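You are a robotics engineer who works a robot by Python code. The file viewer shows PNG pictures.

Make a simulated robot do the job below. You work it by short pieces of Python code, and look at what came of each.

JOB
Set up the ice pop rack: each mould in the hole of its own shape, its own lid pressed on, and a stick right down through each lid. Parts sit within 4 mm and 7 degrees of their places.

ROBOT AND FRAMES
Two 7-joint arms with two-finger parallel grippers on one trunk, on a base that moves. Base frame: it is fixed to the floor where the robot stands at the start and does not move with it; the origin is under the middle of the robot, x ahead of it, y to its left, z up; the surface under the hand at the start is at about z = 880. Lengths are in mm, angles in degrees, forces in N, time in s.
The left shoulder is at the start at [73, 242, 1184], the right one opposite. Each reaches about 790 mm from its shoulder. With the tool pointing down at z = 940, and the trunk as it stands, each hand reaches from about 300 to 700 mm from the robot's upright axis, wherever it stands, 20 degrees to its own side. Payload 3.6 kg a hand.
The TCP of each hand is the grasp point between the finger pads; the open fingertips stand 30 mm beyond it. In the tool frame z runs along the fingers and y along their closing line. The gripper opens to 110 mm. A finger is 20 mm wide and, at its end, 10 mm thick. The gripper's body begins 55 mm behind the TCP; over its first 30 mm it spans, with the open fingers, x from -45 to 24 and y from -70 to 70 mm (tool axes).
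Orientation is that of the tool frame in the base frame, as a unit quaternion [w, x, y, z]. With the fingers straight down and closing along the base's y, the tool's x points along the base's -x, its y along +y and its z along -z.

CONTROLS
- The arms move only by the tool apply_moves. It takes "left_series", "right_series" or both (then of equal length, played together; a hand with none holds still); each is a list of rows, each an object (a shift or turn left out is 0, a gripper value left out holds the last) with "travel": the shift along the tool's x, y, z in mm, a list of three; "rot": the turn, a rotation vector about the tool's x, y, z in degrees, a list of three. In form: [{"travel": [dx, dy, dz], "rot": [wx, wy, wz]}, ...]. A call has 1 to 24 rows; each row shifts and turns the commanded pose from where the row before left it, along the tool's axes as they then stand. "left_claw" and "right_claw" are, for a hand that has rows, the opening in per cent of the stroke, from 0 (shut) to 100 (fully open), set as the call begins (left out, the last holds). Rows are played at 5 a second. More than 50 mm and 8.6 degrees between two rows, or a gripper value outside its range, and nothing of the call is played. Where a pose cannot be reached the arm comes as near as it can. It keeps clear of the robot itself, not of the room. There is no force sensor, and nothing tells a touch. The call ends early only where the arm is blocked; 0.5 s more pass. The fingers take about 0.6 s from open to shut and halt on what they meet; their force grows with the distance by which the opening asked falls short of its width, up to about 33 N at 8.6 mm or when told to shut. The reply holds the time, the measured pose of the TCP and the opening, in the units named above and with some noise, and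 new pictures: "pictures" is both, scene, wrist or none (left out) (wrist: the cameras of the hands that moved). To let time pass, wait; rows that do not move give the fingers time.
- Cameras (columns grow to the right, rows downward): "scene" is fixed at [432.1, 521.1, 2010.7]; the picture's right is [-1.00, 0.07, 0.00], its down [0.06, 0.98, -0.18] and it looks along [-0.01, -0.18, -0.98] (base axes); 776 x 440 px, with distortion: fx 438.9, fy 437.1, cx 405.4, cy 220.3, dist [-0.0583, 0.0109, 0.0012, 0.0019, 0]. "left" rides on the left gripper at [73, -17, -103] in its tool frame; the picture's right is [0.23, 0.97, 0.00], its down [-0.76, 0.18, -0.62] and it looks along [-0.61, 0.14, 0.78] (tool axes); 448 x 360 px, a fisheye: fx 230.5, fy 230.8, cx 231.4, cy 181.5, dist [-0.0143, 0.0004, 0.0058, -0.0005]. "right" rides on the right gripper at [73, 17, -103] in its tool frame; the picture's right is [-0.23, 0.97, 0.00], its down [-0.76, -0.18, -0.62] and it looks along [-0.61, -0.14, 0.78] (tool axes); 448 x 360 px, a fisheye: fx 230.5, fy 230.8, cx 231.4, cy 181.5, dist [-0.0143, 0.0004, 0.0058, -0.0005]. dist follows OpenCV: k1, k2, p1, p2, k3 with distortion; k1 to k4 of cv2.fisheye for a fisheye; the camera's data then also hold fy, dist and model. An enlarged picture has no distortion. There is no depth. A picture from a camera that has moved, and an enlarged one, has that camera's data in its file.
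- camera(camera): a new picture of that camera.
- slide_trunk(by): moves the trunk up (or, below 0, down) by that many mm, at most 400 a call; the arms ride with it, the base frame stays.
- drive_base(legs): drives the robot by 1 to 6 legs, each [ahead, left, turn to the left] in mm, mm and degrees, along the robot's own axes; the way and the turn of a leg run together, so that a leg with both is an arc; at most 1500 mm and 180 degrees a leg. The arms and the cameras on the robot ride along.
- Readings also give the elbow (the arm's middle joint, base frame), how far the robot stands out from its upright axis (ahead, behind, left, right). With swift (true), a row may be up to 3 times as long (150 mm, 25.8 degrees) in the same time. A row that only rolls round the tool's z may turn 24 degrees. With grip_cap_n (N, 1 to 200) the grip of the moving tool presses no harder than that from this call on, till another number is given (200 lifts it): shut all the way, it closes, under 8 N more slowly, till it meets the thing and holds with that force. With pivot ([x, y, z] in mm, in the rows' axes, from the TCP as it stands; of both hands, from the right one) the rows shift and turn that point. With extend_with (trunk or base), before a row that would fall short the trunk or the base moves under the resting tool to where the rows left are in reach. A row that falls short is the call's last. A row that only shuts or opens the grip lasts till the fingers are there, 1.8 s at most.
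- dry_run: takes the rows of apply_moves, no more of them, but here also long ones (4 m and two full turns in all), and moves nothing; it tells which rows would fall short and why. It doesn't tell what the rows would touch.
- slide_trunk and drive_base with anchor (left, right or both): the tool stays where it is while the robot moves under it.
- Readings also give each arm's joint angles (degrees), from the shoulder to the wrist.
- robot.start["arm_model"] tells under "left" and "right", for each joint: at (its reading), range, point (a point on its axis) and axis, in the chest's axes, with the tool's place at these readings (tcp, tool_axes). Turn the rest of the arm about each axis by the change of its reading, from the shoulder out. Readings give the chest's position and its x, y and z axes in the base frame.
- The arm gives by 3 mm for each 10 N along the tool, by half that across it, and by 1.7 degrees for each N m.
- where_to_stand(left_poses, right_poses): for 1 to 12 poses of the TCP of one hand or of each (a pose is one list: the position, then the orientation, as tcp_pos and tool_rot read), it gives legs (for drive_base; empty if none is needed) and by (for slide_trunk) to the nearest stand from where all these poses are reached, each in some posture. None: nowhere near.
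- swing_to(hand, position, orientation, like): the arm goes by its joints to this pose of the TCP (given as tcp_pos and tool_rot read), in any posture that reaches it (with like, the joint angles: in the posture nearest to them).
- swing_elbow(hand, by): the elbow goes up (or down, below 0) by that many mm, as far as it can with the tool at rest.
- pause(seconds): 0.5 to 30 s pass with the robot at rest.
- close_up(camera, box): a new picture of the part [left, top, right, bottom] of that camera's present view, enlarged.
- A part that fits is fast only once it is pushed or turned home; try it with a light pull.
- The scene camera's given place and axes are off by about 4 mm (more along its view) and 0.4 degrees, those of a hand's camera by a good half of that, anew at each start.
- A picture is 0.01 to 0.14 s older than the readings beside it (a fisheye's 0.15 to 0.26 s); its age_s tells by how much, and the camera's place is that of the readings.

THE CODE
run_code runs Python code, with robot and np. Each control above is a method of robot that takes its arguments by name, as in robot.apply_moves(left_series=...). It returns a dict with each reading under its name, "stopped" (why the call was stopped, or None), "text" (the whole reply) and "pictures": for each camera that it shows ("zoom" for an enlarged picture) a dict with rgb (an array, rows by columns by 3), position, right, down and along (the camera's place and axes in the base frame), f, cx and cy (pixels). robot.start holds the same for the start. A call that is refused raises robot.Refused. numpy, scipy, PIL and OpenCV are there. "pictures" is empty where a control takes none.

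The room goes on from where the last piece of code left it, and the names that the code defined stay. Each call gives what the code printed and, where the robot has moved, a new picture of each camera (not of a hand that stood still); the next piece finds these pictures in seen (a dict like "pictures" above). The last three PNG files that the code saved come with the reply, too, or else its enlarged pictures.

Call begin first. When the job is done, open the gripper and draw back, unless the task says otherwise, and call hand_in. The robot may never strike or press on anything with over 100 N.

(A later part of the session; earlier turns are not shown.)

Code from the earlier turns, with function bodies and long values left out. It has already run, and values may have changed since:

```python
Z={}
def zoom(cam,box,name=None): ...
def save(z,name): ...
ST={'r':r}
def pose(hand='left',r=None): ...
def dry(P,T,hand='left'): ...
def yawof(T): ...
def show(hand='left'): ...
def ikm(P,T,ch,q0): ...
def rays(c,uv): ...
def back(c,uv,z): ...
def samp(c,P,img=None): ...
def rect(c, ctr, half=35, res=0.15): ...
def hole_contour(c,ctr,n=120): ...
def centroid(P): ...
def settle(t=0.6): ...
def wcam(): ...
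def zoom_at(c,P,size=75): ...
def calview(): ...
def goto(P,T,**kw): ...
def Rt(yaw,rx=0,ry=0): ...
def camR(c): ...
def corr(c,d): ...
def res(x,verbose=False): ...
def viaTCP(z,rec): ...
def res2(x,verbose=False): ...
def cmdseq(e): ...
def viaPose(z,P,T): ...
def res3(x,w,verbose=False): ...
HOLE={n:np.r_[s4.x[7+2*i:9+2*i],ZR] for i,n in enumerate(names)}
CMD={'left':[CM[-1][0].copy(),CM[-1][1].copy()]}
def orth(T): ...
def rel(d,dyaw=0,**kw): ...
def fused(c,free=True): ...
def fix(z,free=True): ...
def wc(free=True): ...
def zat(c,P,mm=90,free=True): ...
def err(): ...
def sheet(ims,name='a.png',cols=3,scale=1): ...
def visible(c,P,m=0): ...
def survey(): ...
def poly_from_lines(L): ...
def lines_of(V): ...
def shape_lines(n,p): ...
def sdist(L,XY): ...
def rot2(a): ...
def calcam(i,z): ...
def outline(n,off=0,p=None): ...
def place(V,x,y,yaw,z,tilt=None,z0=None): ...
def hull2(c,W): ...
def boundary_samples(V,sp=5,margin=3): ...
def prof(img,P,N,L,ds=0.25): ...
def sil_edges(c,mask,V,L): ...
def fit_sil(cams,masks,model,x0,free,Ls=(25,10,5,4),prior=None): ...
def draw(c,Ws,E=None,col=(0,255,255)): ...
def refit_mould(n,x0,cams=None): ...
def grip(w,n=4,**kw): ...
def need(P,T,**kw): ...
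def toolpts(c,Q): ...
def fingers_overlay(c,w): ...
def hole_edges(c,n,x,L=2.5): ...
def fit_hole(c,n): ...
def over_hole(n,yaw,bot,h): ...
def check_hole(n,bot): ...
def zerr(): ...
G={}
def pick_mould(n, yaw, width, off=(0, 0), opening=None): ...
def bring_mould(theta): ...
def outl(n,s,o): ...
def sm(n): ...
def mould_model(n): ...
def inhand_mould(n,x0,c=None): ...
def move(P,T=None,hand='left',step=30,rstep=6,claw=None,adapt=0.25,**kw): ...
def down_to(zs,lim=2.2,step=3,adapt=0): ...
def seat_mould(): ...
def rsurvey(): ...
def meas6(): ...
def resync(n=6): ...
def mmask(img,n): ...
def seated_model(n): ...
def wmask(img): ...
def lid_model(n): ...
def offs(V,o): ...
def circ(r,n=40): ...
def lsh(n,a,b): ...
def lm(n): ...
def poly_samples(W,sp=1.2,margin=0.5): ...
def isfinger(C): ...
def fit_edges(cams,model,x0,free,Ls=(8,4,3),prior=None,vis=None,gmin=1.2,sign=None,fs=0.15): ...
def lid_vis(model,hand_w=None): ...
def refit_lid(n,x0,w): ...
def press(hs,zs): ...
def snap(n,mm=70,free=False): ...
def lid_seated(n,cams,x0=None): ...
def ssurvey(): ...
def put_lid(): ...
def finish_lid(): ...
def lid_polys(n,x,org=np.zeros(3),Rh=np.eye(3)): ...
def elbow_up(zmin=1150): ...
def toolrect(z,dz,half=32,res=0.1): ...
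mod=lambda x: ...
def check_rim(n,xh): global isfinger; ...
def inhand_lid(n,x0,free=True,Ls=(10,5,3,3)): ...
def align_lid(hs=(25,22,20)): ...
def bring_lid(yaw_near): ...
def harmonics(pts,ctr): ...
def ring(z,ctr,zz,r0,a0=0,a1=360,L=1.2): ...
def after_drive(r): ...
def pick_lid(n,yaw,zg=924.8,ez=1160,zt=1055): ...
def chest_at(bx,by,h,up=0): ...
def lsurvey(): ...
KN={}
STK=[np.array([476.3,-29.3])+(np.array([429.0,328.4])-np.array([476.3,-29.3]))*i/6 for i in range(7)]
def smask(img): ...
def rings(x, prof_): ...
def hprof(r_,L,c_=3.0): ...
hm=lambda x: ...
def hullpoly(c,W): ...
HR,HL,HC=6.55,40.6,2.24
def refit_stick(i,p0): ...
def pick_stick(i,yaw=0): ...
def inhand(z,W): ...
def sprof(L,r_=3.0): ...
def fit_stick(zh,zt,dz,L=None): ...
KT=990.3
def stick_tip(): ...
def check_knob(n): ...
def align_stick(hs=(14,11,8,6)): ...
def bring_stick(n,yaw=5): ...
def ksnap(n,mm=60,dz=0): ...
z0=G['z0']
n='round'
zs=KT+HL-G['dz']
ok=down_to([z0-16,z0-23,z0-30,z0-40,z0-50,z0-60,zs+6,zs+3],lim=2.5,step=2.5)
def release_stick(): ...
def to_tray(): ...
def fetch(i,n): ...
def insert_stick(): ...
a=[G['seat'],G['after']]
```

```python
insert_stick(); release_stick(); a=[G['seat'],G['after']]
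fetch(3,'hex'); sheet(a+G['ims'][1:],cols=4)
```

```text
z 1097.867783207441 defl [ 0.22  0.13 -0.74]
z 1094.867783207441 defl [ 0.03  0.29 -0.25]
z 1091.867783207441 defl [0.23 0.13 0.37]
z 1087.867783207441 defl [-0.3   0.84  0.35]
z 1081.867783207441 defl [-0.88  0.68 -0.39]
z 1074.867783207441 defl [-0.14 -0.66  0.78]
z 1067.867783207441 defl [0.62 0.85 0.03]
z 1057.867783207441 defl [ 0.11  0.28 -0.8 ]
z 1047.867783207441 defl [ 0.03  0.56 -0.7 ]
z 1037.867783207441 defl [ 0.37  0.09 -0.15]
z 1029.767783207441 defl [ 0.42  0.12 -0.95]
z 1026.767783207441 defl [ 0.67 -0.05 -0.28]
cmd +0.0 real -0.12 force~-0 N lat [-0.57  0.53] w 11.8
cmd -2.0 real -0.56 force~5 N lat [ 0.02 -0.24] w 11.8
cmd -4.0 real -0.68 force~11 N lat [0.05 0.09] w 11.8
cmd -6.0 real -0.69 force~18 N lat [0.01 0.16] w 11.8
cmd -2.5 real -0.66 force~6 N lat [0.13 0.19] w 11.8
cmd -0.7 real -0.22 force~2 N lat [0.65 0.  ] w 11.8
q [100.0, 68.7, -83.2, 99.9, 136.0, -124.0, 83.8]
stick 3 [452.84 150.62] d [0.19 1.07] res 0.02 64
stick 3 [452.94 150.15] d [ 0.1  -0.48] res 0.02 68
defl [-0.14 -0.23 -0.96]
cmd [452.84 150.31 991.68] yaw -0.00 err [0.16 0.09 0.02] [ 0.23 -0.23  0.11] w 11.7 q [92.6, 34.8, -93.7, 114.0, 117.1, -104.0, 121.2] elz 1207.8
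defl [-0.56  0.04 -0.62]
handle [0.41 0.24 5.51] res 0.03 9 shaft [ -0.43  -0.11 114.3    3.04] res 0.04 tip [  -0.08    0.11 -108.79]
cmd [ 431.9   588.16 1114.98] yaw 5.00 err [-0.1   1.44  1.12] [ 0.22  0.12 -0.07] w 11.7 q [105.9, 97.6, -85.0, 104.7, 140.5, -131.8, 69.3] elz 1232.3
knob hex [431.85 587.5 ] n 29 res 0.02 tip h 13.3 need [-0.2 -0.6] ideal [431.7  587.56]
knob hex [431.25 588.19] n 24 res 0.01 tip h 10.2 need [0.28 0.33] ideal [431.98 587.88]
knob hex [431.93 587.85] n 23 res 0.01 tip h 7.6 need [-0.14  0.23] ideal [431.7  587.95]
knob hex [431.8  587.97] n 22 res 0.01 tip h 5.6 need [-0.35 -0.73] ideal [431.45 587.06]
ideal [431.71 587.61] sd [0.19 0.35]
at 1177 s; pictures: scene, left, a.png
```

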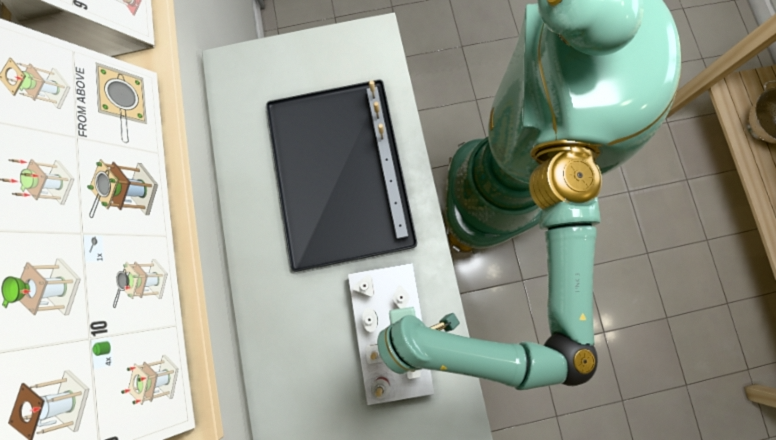

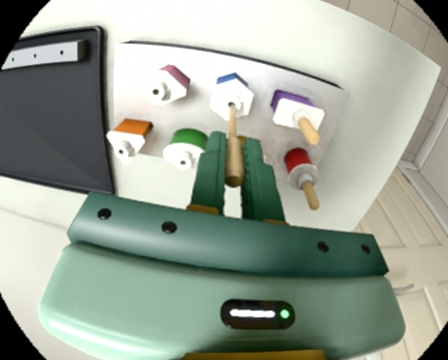

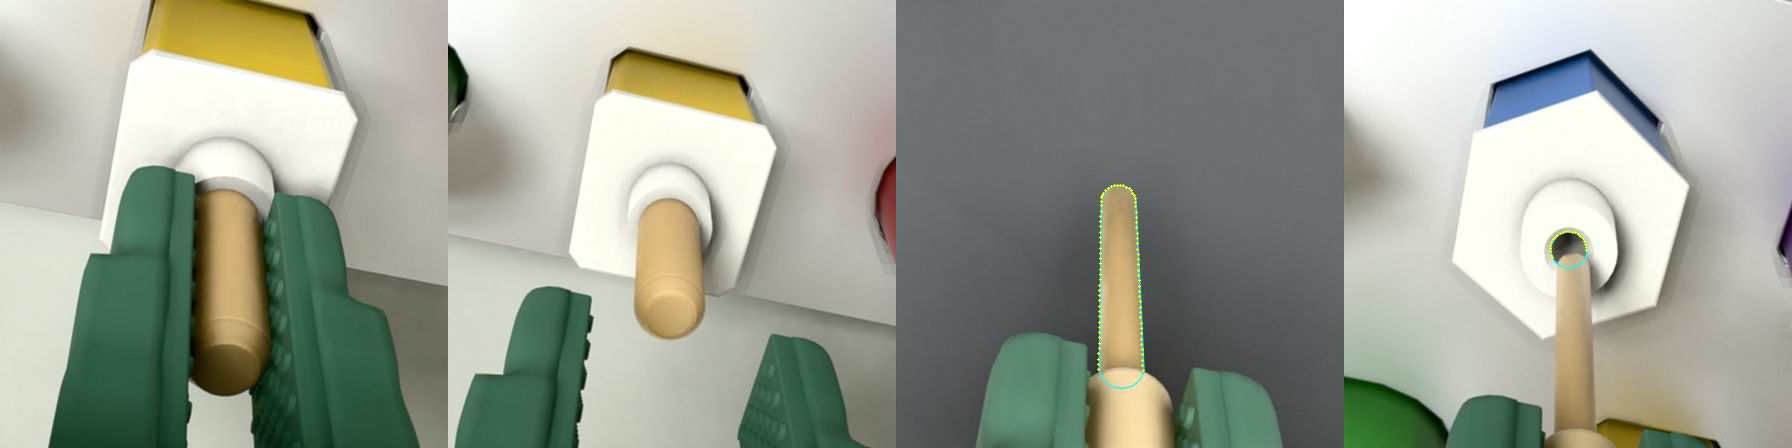

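```python
insert_stick(); release_stick(); a=[G['seat'],G['after']]
fetch(2,'oval'); sheet(a+G['ims'][1:],cols=4)
```

```text
z 1097.9854593142627 defl [ 0.52 -0.43  0.66]
z 1094.9854593142627 defl [ 0.94 -0.32 -1.02]
z 1091.9854593142627 defl [ 1.08  0.02 -0.28]
z 1087.9854593142627 defl [ 1.49 -0.23  0.27]
z 1081.9854593142627 defl [ 0.99  0.43 -0.84]
z 1074.9854593142627 defl [ 0.37 -0.1  -0.41]
z 1067.9854593142627 defl [ 0.63 -0.18 -0.46]
z 1057.9854593142627 defl [ 0.51  0.58 -1.03]
z 1047.9854593142627 defl [ 1.47  1.1  -1.  ]
z 1037.9854593142627 defl [1.96 0.48 0.26]
z 1029.8854593142628 defl [1.34 0.82 0.78]
z 1026.8854593142628 defl [ 0.19  0.13 -1.01]
cmd +0.0 real -0.42 force~-1 N lat [ 1.18 -0.06] w 11.7
cmd -2.0 real -0.67 force~4 N lat [0.72 0.28] w 11.7
cmd -4.0 real -0.68 force~11 N lat [0.6  0.28] w 11.7
cmd -6.0 real -1.27 force~16 N lat [ 0.78 -0.29] w 11.7
cmd -2.5 real -1.18 force~4 N lat [ 0.99 -0.49] w 11.7
cmd -1.3 real -1.13 force~0 N lat [ 1.02 -0.06] w 11.7
q [100.4, 68.7, -84.4, 99.7, 135.2, -122.4, 82.5]
stick 2 [460.57  91.66] d [0.03 1.73] res 0.02 64
stick 2 [460.3   90.71] d [-0.26 -0.95] res 0.03 68
defl [-0.18 -0.56  0.49]
cmd [460.38  91.   992.16] yaw -0.00 err [ 0.12 -0.2   0.74] [ 0.   -0.34  0.  ] w 11.5 q [94.7, 23.7, -95.7, 104.8, 117.9, -101.4, 121.8] elz 1213.1
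defl [ 0.16 -0.33 -0.  ]
handle [-0.21  0.1   4.71] res 0.07 15 shaft [ -0.43  -0.04 114.3    3.03] res 0.02 tip [  -0.7     0.05 -109.59]
cmd [ 516.1   556.08 1115.79] yaw 5.00 err [ 0.7  -0.48  0.81] [ 0.22  0.12 -0.19] w 11.5 q [104.5, 81.7, -84.7, 90.9, 138.1, -129.8, 69.9] elz 1239.3
knob oval [515.   556.25] n 28 res 0.03 tip h 13.7 need [ 0.12 -0.25] ideal [516.22 555.84]
knob oval [515.64 555.84] n 25 res 0.02 tip h 10.8 need [ 0.33 -0.42] ideal [516.55 555.42]
knob oval [515.04 555.48] n 24 res 0.01 tip h 7.4 need [-0.75 -0.33] ideal [515.64 555.3 ]
knob oval [515.69 555.72] n 21 res 0.01 tip h 5.8 need [ 0.41 -0.15] ideal [516.55 555.36]
ideal [516.24 555.48] sd [0.37 0.21]
at 1240 s; pictures: scene, left, a.png
```

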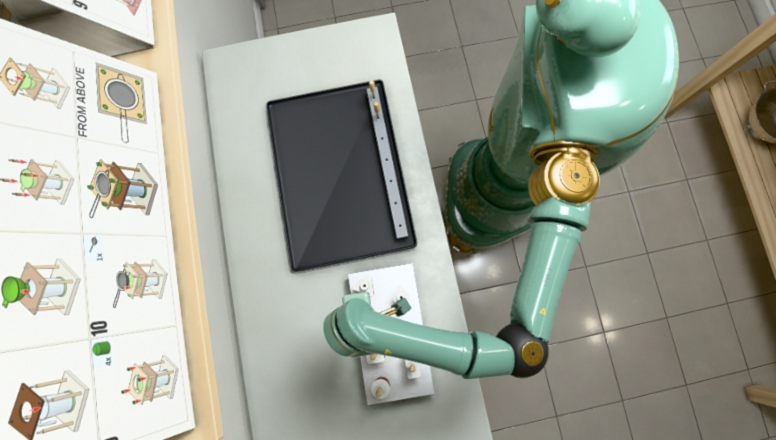

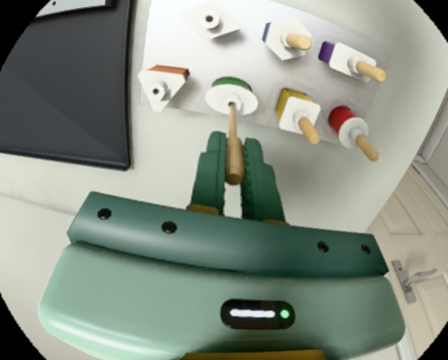

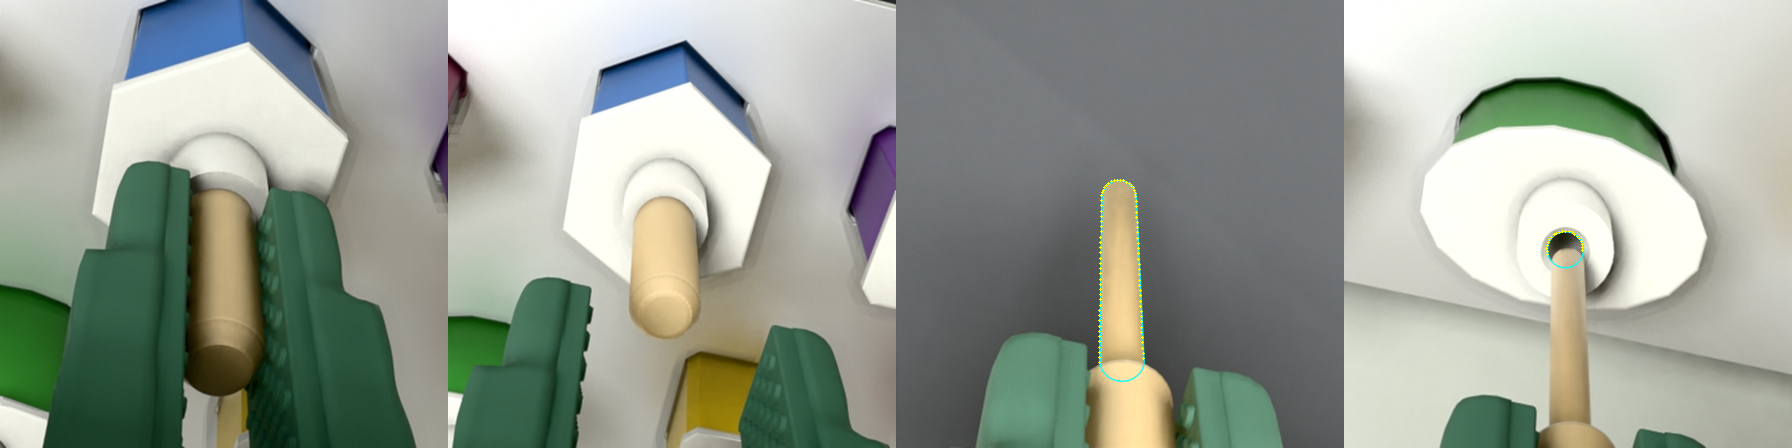

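```python
insert_stick(); release_stick(); a=[G['seat'],G['after']]
STK[1]=STK[1]+[0,1.2]; STK[0]=STK[0]+[0,1.4]
fetch(1,'dia'); sheet(a+G['ims'][1:],cols=4)
```

```text
z 1098.7854005778725 defl [ 0.54 -0.34 -0.39]
z 1095.7854005778725 defl [-0.38 -0.45  0.27]
z 1092.7854005778725 defl [-0.14  0.07 -0.73]
z 1088.7854005778725 defl [-0.02  0.69  0.31]
z 1082.7854005778725 defl [-0.24 -0.47  0.1 ]
z 1075.7854005778725 defl [ 0.11  0.26 -1.06]
z 1068.7854005778725 defl [ 0.1  -0.15 -1.48]
z 1058.7854005778725 defl [-0.49  0.45 -0.18]
z 1048.7854005778725 defl [ 0.33 -0.41 -1.52]
z 1038.7854005778725 defl [-0.43  0.5  -0.18]
z 1030.6854005778723 defl [-0.5   0.93 -1.51]
z 1027.6854005778723 defl [ 0.73 -0.04 -0.93]
cmd +0.0 real -0.66 force~-2 N lat [ 0.7  -0.95] w 11.5
cmd -2.0 real -0.72 force~4 N lat [ 0.59 -1.33] w 11.5
cmd -4.0 real +0.39 force~15 N lat [ 0.13 -0.45] w 11.5
cmd -6.0 real -0.19 force~19 N lat [-0.48  0.28] w 11.5
cmd -2.5 real -0.14 force~8 N lat [-0.43  0.35] w 11.5
cmd -0.2 real +0.06 force~1 N lat [ 0.35 -0.09] w 11.5
q [100.1, 68.7, -84.2, 99.9, 135.1, -122.5, 82.9]
stick 1 [468.27  31.8 ] d [-0.15  0.29] res 0.04 64
stick 1 [468.59  31.61] d [ 0.32 -0.19] res 0.04 68
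defl [ 0.11 -0.76  0.39]
cmd [468.47  31.45 992.13] yaw -0.00 err [ 1.13 -0.75 -0.43] [ 0.11 -0.34 -0.23] w 11.6 q [95.6, 12.3, -97.7, 92.6, 118.9, -98.8, 119.2] elz 1223.6
defl [ 0.38 -0.45 -1.  ]
handle [-0.09  0.01  5.62] res 0.05 14 shaft [ -0.48   0.11 114.3    3.03] res 0.01 tip [  -0.63    0.13 -108.68]
cmd [ 439.61  509.76 1115.  ] yaw 5.00 err [-0.31 -0.46  0.8 ] [-0.22 -0.12 -0.3 ] w 11.6 q [112.6, 92.1, -91.1, 114.3, 143.3, -130.6, 83.9] elz 1230.8
knob dia [438.87 510.64] n 28 res 0.02 tip h 13.3 need [-0.5   0.73] ideal [439.11 510.48]
knob dia [438.68 510.42] n 26 res 0.02 tip h 10.5 need [-0.22 -0.03] ideal [438.89 510.45]
knob dia [438.77 510.34] n 23 res 0.02 tip h 7.0 need [-0.14 -0.39] ideal [438.85 510.08]
knob dia [439.05 510.28] n 20 res 0.01 tip h 5.1 need [ 0.47 -0.38] ideal [439.42 509.95]
ideal [439.07 510.24] sd [0.23 0.23]
at 1305 s; pictures: scene, left, a.png
```

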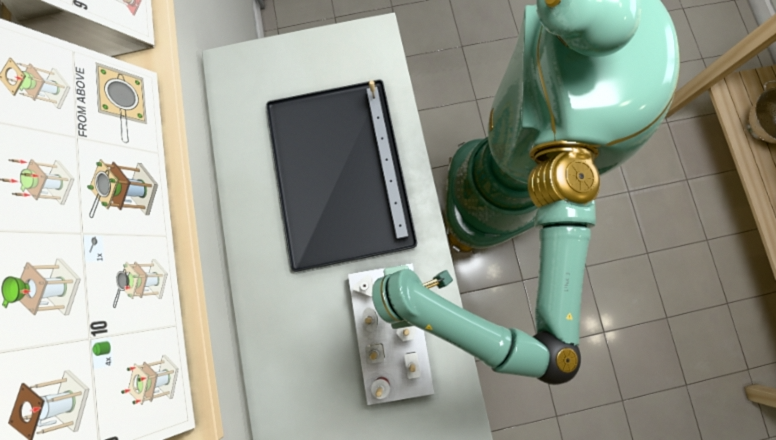

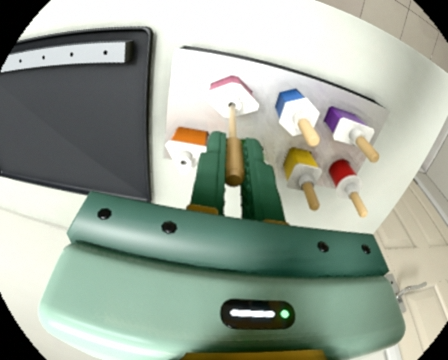

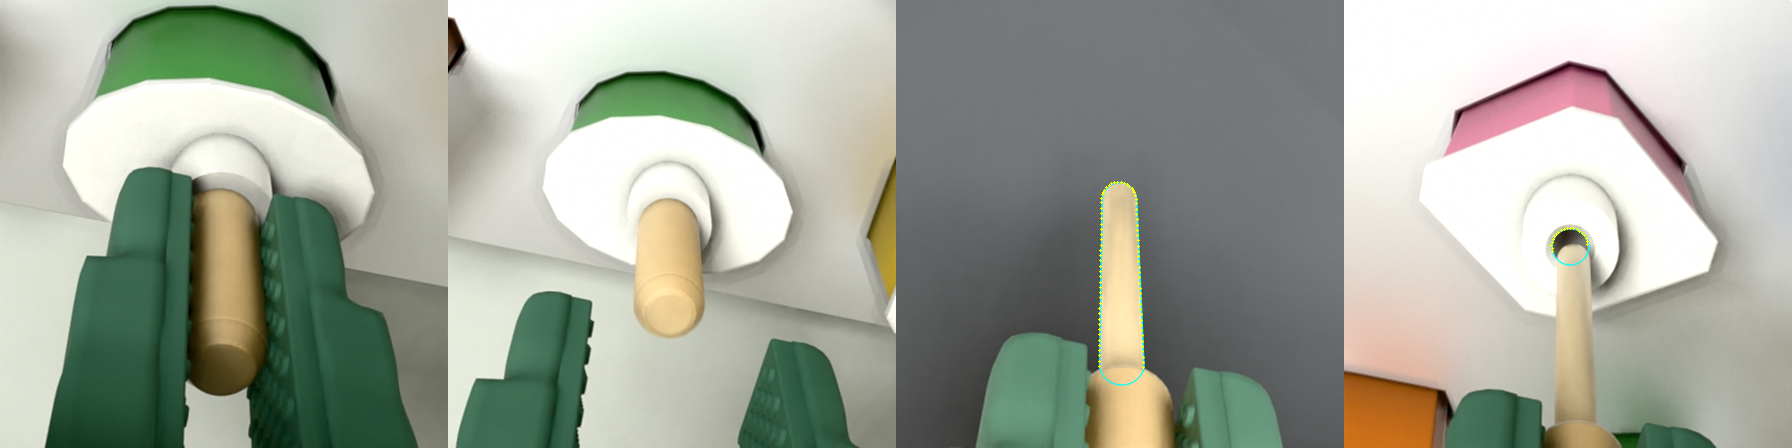

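```python
insert_stick(); release_stick(); a=[G['seat'],G['after']]
fetch(0,'tri'); sheet(a+G['ims'][1:],cols=4)
```

```text
z 1097.8834081210205 defl [ 0.07  0.72 -0.01]
z 1094.8834081210205 defl [-0.02 -0.08 -0.9 ]
z 1091.8834081210205 defl [ 0.59  0.96 -0.75]
z 1087.8834081210205 defl [ 0.07  0.61 -1.17]
z 1081.8834081210205 defl [-0.74  0.69 -1.22]
z 1074.8834081210205 defl [ 0.77  0.86 -0.82]
z 1067.8834081210205 defl [ 1.09  0.45 -0.99]
z 1057.8834081210205 defl [ 0.75  1.12 -1.45]
z 1047.8834081210205 defl [ 0.05  0.18 -0.9 ]
z 1037.8834081210205 defl [ 1.18  0.95 -1.18]
z 1029.7834081210203 defl [ 0.36 -0.27 -1.71]
z 1026.7834081210203 defl [-0.05  0.86 -1.5 ]
cmd +0.0 real +0.69 force~2 N lat [ 0.5  -0.16] w 11.6
cmd -2.0 real +0.68 force~9 N lat [ 0.44 -0.24] w 11.6
cmd -4.0 real +0.60 force~15 N lat [ 0.61 -0.36] w 11.6
cmd -6.0 real +0.84 force~23 N lat [0.25 0.19] w 11.6
cmd -2.5 real +0.87 force~11 N lat [0.16 0.2 ] w 11.6
cmd +0.8 real +0.04 force~-3 N lat [0.55 0.2 ] w 11.6
q [104.7, 68.4, -91.2, 99.2, 134.4, -118.6, 80.1]
stick 0 [475.72 -28.39] d [-0.58 -0.49] res 0.03 64
stick 0 [475.96 -27.87] d [0.24 0.52] res 0.02 68
defl [-0.07 -0.91 -0.13]
cmd [475.81 -28.43 991.96] yaw -0.00 err [-0.81 -1.37  0.84] [0.23 0.   0.11] w 11.8 q [95.6, 0.5, -98.9, 77.4, 121.2, -97.6, 115.5] elz 1224.6
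defl [0.22 0.64 0.27]
handle [0.11 0.1  5.03] res 0.05 14 shaft [ -0.03   0.07 114.3    3.03] res 0.02 tip [   0.08    0.18 -109.27]
cmd [ 521.25  477.74 1115.24] yaw 5.00 err [ 0.15  0.96 -0.04] [ 0.12 -0.11 -0.3 ] w 11.8 q [107.1, 76.2, -90.4, 99.0, 137.2, -123.9, 79.9] elz 1253.2
knob tri [521.47 477.8 ] n 30 res 0.02 tip h 13.6 need [-0.47 -0.22] ideal [520.78 477.52]
knob tri [521.64 477.78] n 26 res 0.01 tip h 10.9 need [-0.02 -0.24] ideal [520.76 477.28]
knob tri [521.93 477.77] n 23 res 0.01 tip h 7.5 need [ 0.17 -0.3 ] ideal [520.94 477.1 ]
knob tri [521.35 477.58] n 20 res 0.01 tip h 5.3 need [ 0.25 -0.37] ideal [521.08 476.93]
ideal [520.89 477.21] sd [0.13 0.22]
at 1370 s; pictures: scene, left, a.png
```

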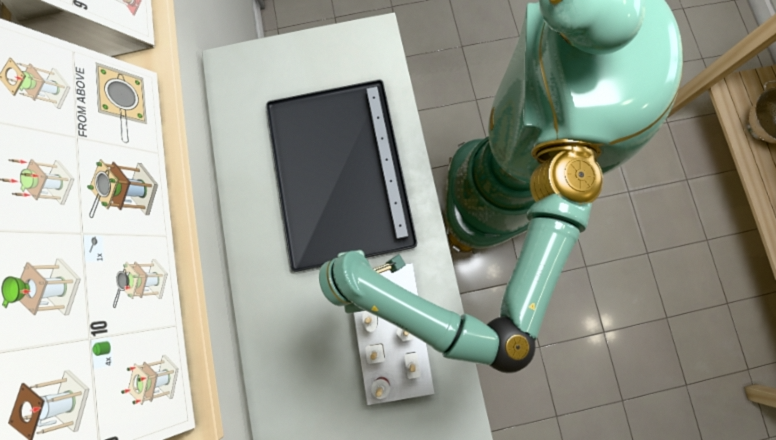

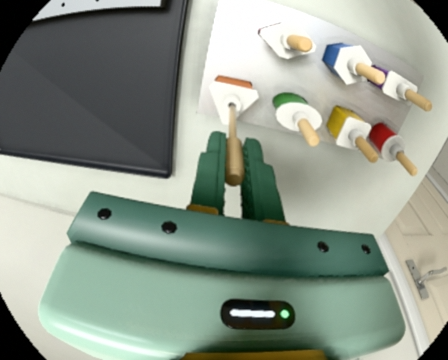

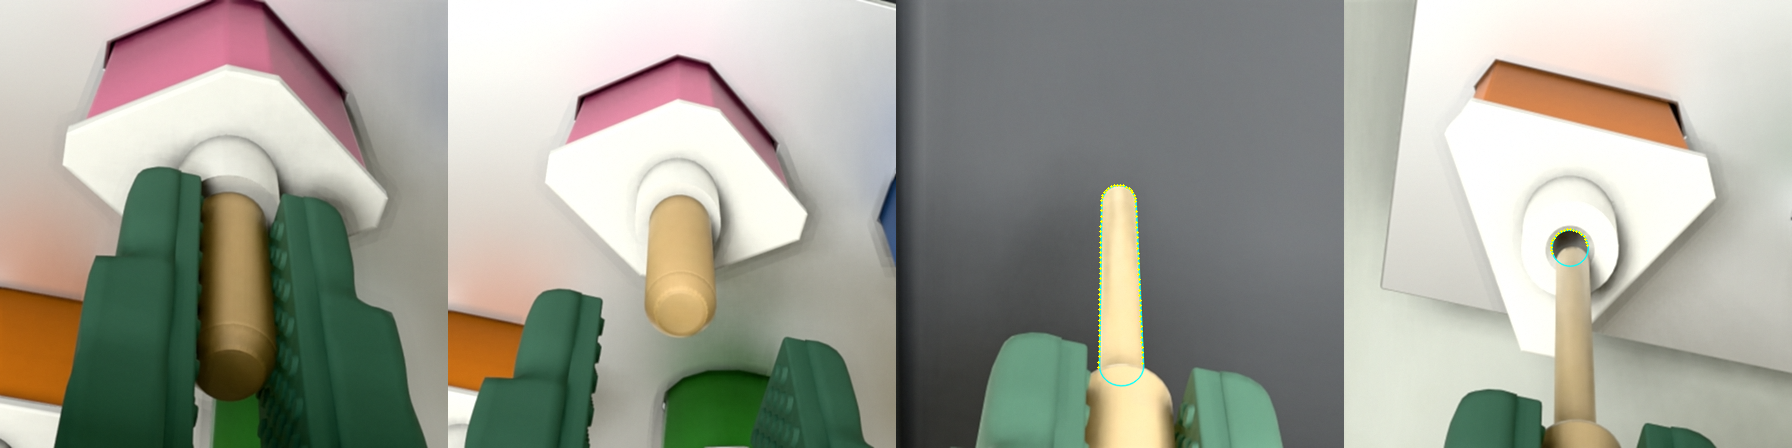

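```python
insert_stick(); release_stick(); sheet([G['seat'],G['after']],scale=1.3)
rel([0,0,30]); grip(110); need([330,600,1120],5); err()
Ts=Rt(5,0,-50); print(Ts[:,2],Rt(5,0,50)[:,2])
if Ts[0,2]<0: Ts=Rt(5,0,50)
print(dry([320,600,1110],Ts)); print(dry([320,600,1000],Ts))
```

```text
z 1098.4680933418617 defl [ 1.03  0.72 -0.7 ]
z 1095.4680933418617 defl [ 0.68  0.7  -0.29]
z 1092.4680933418617 defl [ 0.44 -0.07 -0.1 ]
z 1088.4680933418617 defl [ 0.73  0.32 -0.25]
z 1082.4680933418617 defl [ 0.83  0.08 -1.22]
z 1075.4680933418617 defl [ 0.85  0.21 -1.26]
z 1068.4680933418617 defl [ 1.55  1.32 -0.53]
z 1058.4680933418617 defl [ 1.33  0.85 -2.06]
z 1048.4680933418617 defl [ 0.71  0.58 -1.78]
z 1038.4680933418617 defl [ 0.82  1.22 -1.7 ]
z 1030.3680933418618 defl [ 0.25  1.03 -0.81]
z 1027.3680933418618 defl [ 0.72  0.37 -0.84]
cmd +0.0 real +0.70 force~2 N lat [0.6  0.47] w 11.8
cmd -2.0 real +0.70 force~9 N lat [0.51 0.45] w 11.8
cmd -4.0 real +0.49 force~15 N lat [0.87 0.29] w 11.8
cmd -6.0 real +0.51 force~22 N lat [0.98 0.19] w 11.8
cmd -2.5 real +0.48 force~10 N lat [1.04 0.27] w 11.8
cmd +0.5 real +0.20 force~-1 N lat [ 0.27 -0.26] w 11.8
cmd [ 329.74  599.93 1119.68] yaw 5.00 err [-0.64 -0.13 -1.08] [ 0.11  0.   -0.07] w 109.6 q [101.8, 116.7, -77.7, 119.9, 146.6, -134.7, 67.7] elz 1224.7
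[ 0.76  0.07 -0.64] [-0.76 -0.07 -0.64]
left hand would fall short: row 5 (row 5: joint 2 at its end (1 is at the shoulder); short by 3.0 mm and 7.0 degrees; another posture of the arm reaches the last pose; with extend_with the robot looks for a place from which the rows are in reach)
every row is in reach
at 1403 s; pictures: scene, left, a.png
```

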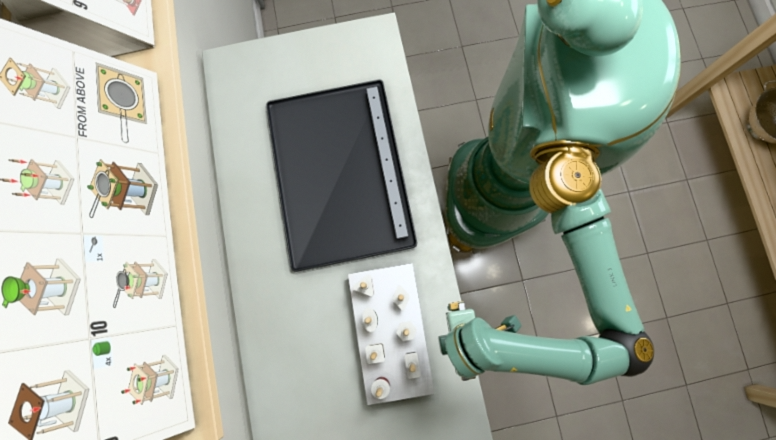

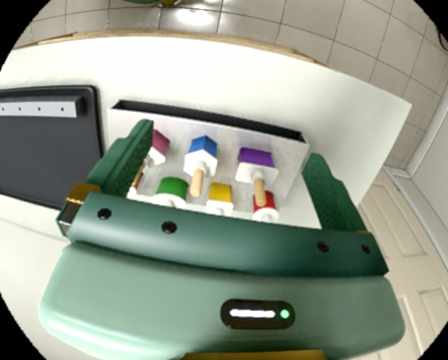

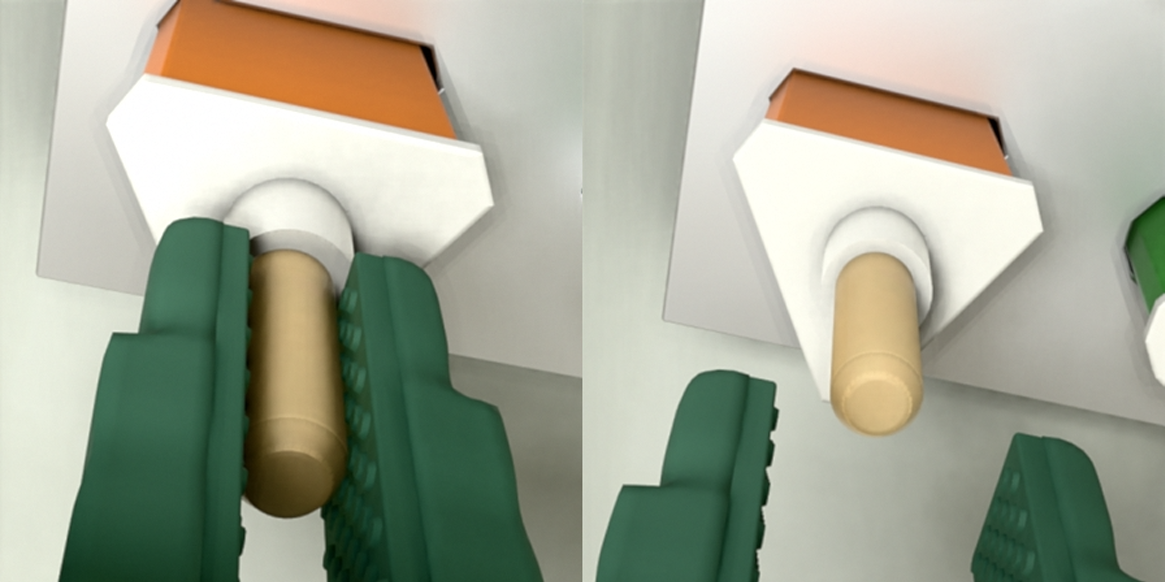

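```python
need([315,600,985],Ts,step=15,rstep=4); settle(); err(); c=wc(); print(c['position'],c['along'])
SIDE={}
for n in HOLE: SIDE[n]=zat(c,np.r_[KN[n][:2],980],100)
sheet([np.ascontiguousarray(SIDE[n]['rgb'][::-1,::-1]) for n in HOLE],cols=4)
```

```text
cmd [314.81 599.59 984.84] yaw 5.00 err [-0.61 -0.79 -1.54] [-0.06 -0.11  0.03] w 109.6 q [94.5, 146.7, -118.5, 133.2, 65.8, -20.9, 16.8] elz 1224.5
[185.55 568.32 993.82] [ 0.97  0.23 -0.04]
at 1407 s; pictures: scene, left, a.png
```

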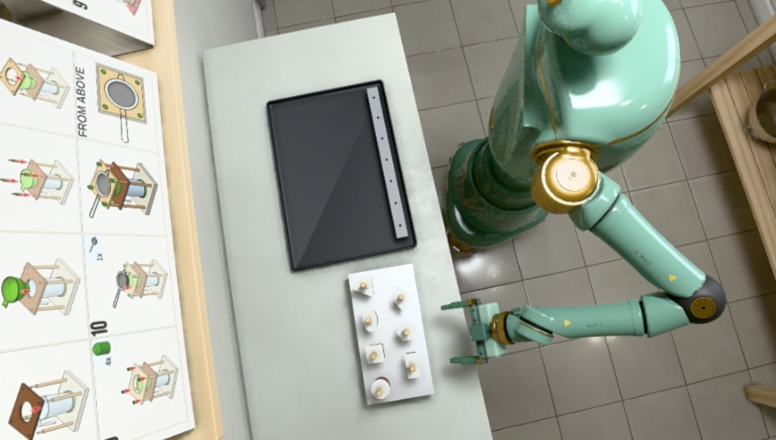

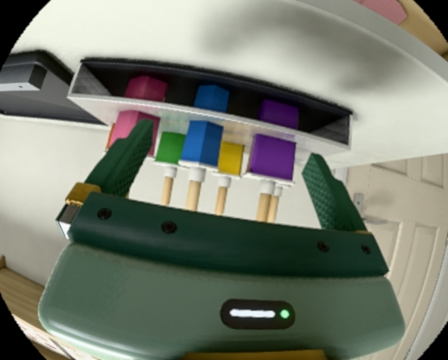

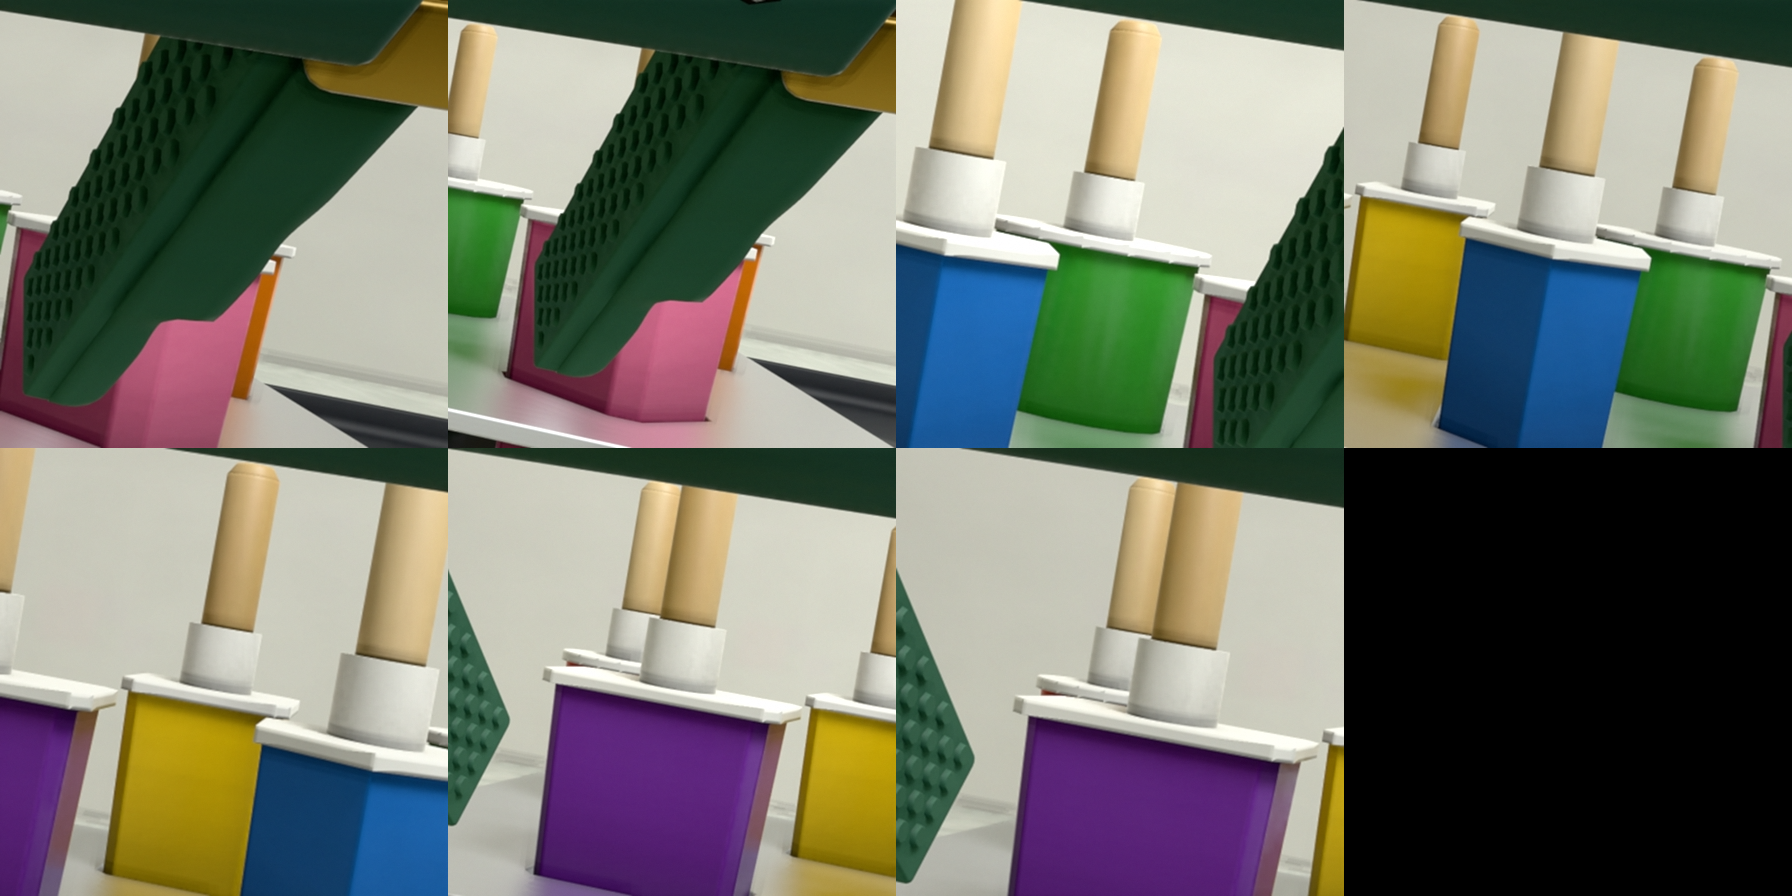

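```python
grip(0,5); settle(); c=wc(); ims=[zat(c,np.r_[KN['dia'][:2],985],100)]
grip(110,5)
if goto([345,480,985],Ts,step=12):
    settle(); c=wc(); ims+=[zat(c,np.r_[KN[n][:2],985],100) for n in ('dia','tri')]
if goto([320,680,985],Ts,step=12):
    settle(); c=wc(); ims+=[zat(c,np.r_[KN['round'][:2],985],100)]
err(); sheet([np.ascontiguousarray(i['rgb'][::-1,::-1]) for i in ims],cols=4)
```

```text
skip [345, 480, 985] left hand would fall short: row 2, 3 (row 2: joint 2, 4 at its end (1 is at the shoulder); short by 17.0 mm and 0.0 degrees; the last pose is in reach with the trunk moved by 100.0 mm; with extend_with the robot looks for a place from which the rows are in reach)
cmd [320.06 679.76 984.71] yaw 5.00 err [ 0.94 -0.06 -1.31] [-0.17 -0.11 -0.02] w 110.0 q [58.4, 130.8, -109.1, 116.2, 65.8, 16.8, 15.2] elz 1332.7
at 1414 s; pictures: scene, left, a.png
```

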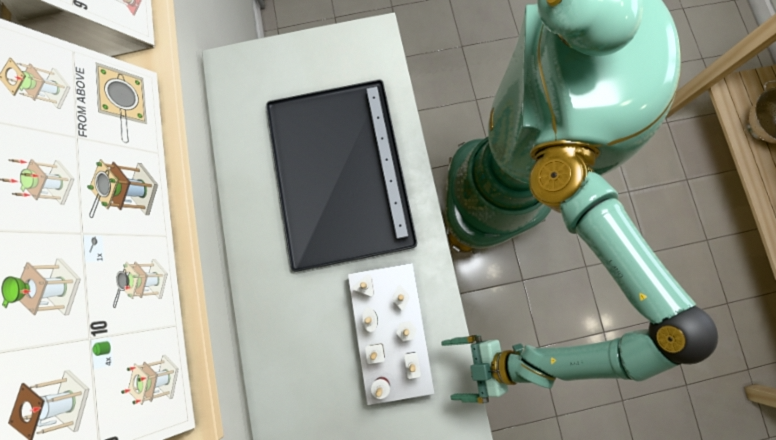

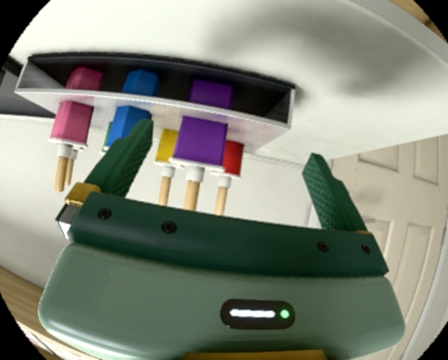

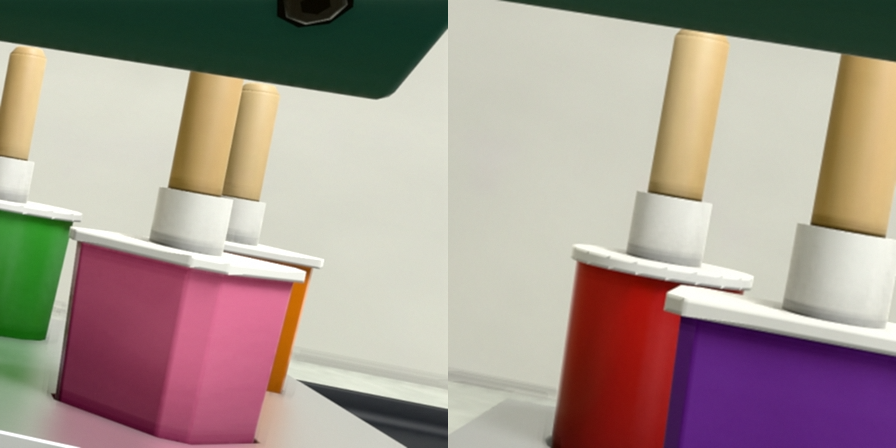

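```python
for P in ([240,700,1070],[260,720,1040],[260,700,1000]):
    if goto(P,Ts,step=15): break
settle(2); err()
a=zoom('scene',[330,258,460,331]); b=zoom('scene',[335,298,465,371]); c_=zoom('scene',[335,338,465,411])
print('rack corner shift px: compare with start pictures')
sheet([Z['r1'],a,Z['r3'],c_],cols=2)
```

```text
cmd [ 239.85  699.96 1070.04] yaw 5.00 err [ 0.15  0.04 -0.84] [-0.02  0.   -0.07] w 110.0 q [38.0, 145.5, -107.6, 116.7, 43.6, 42.8, 28.7] elz 1430.7
rack corner shift px: compare with start pictures
at 1418 s; pictures: scene, left, a.png
```

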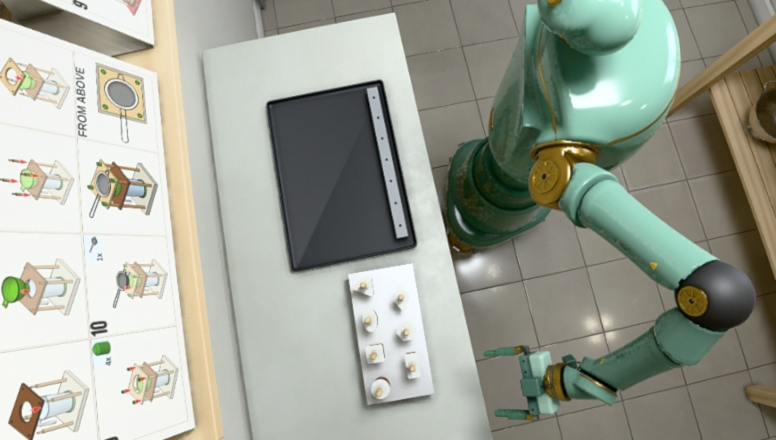

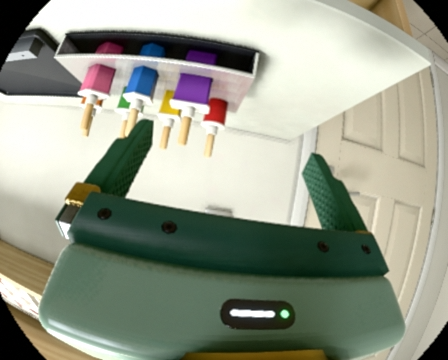

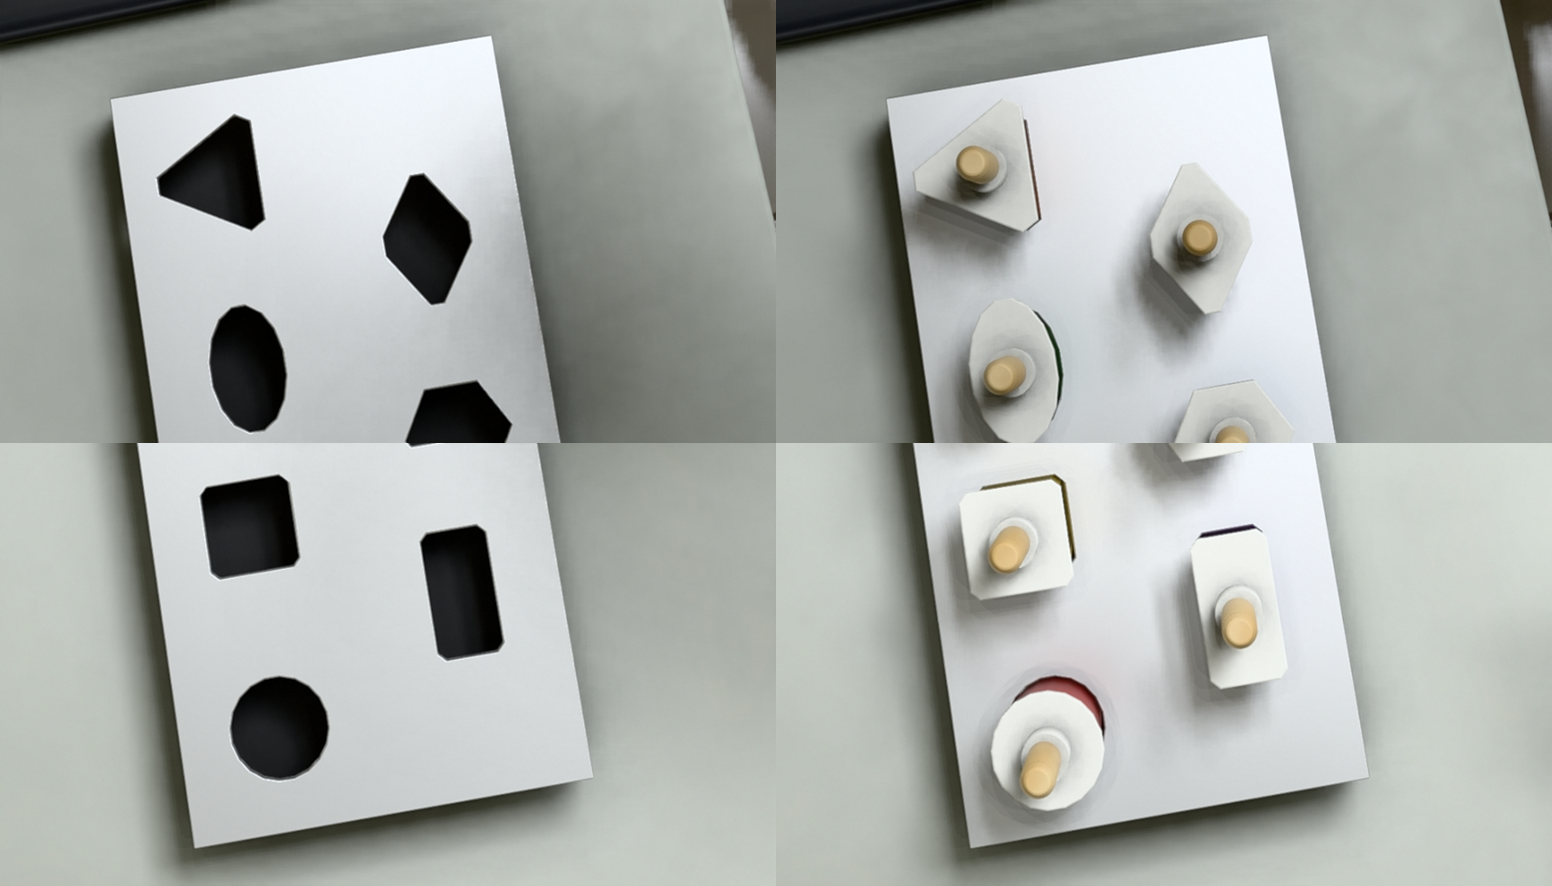

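Request:
hand_in()

```text
Handed in.
```

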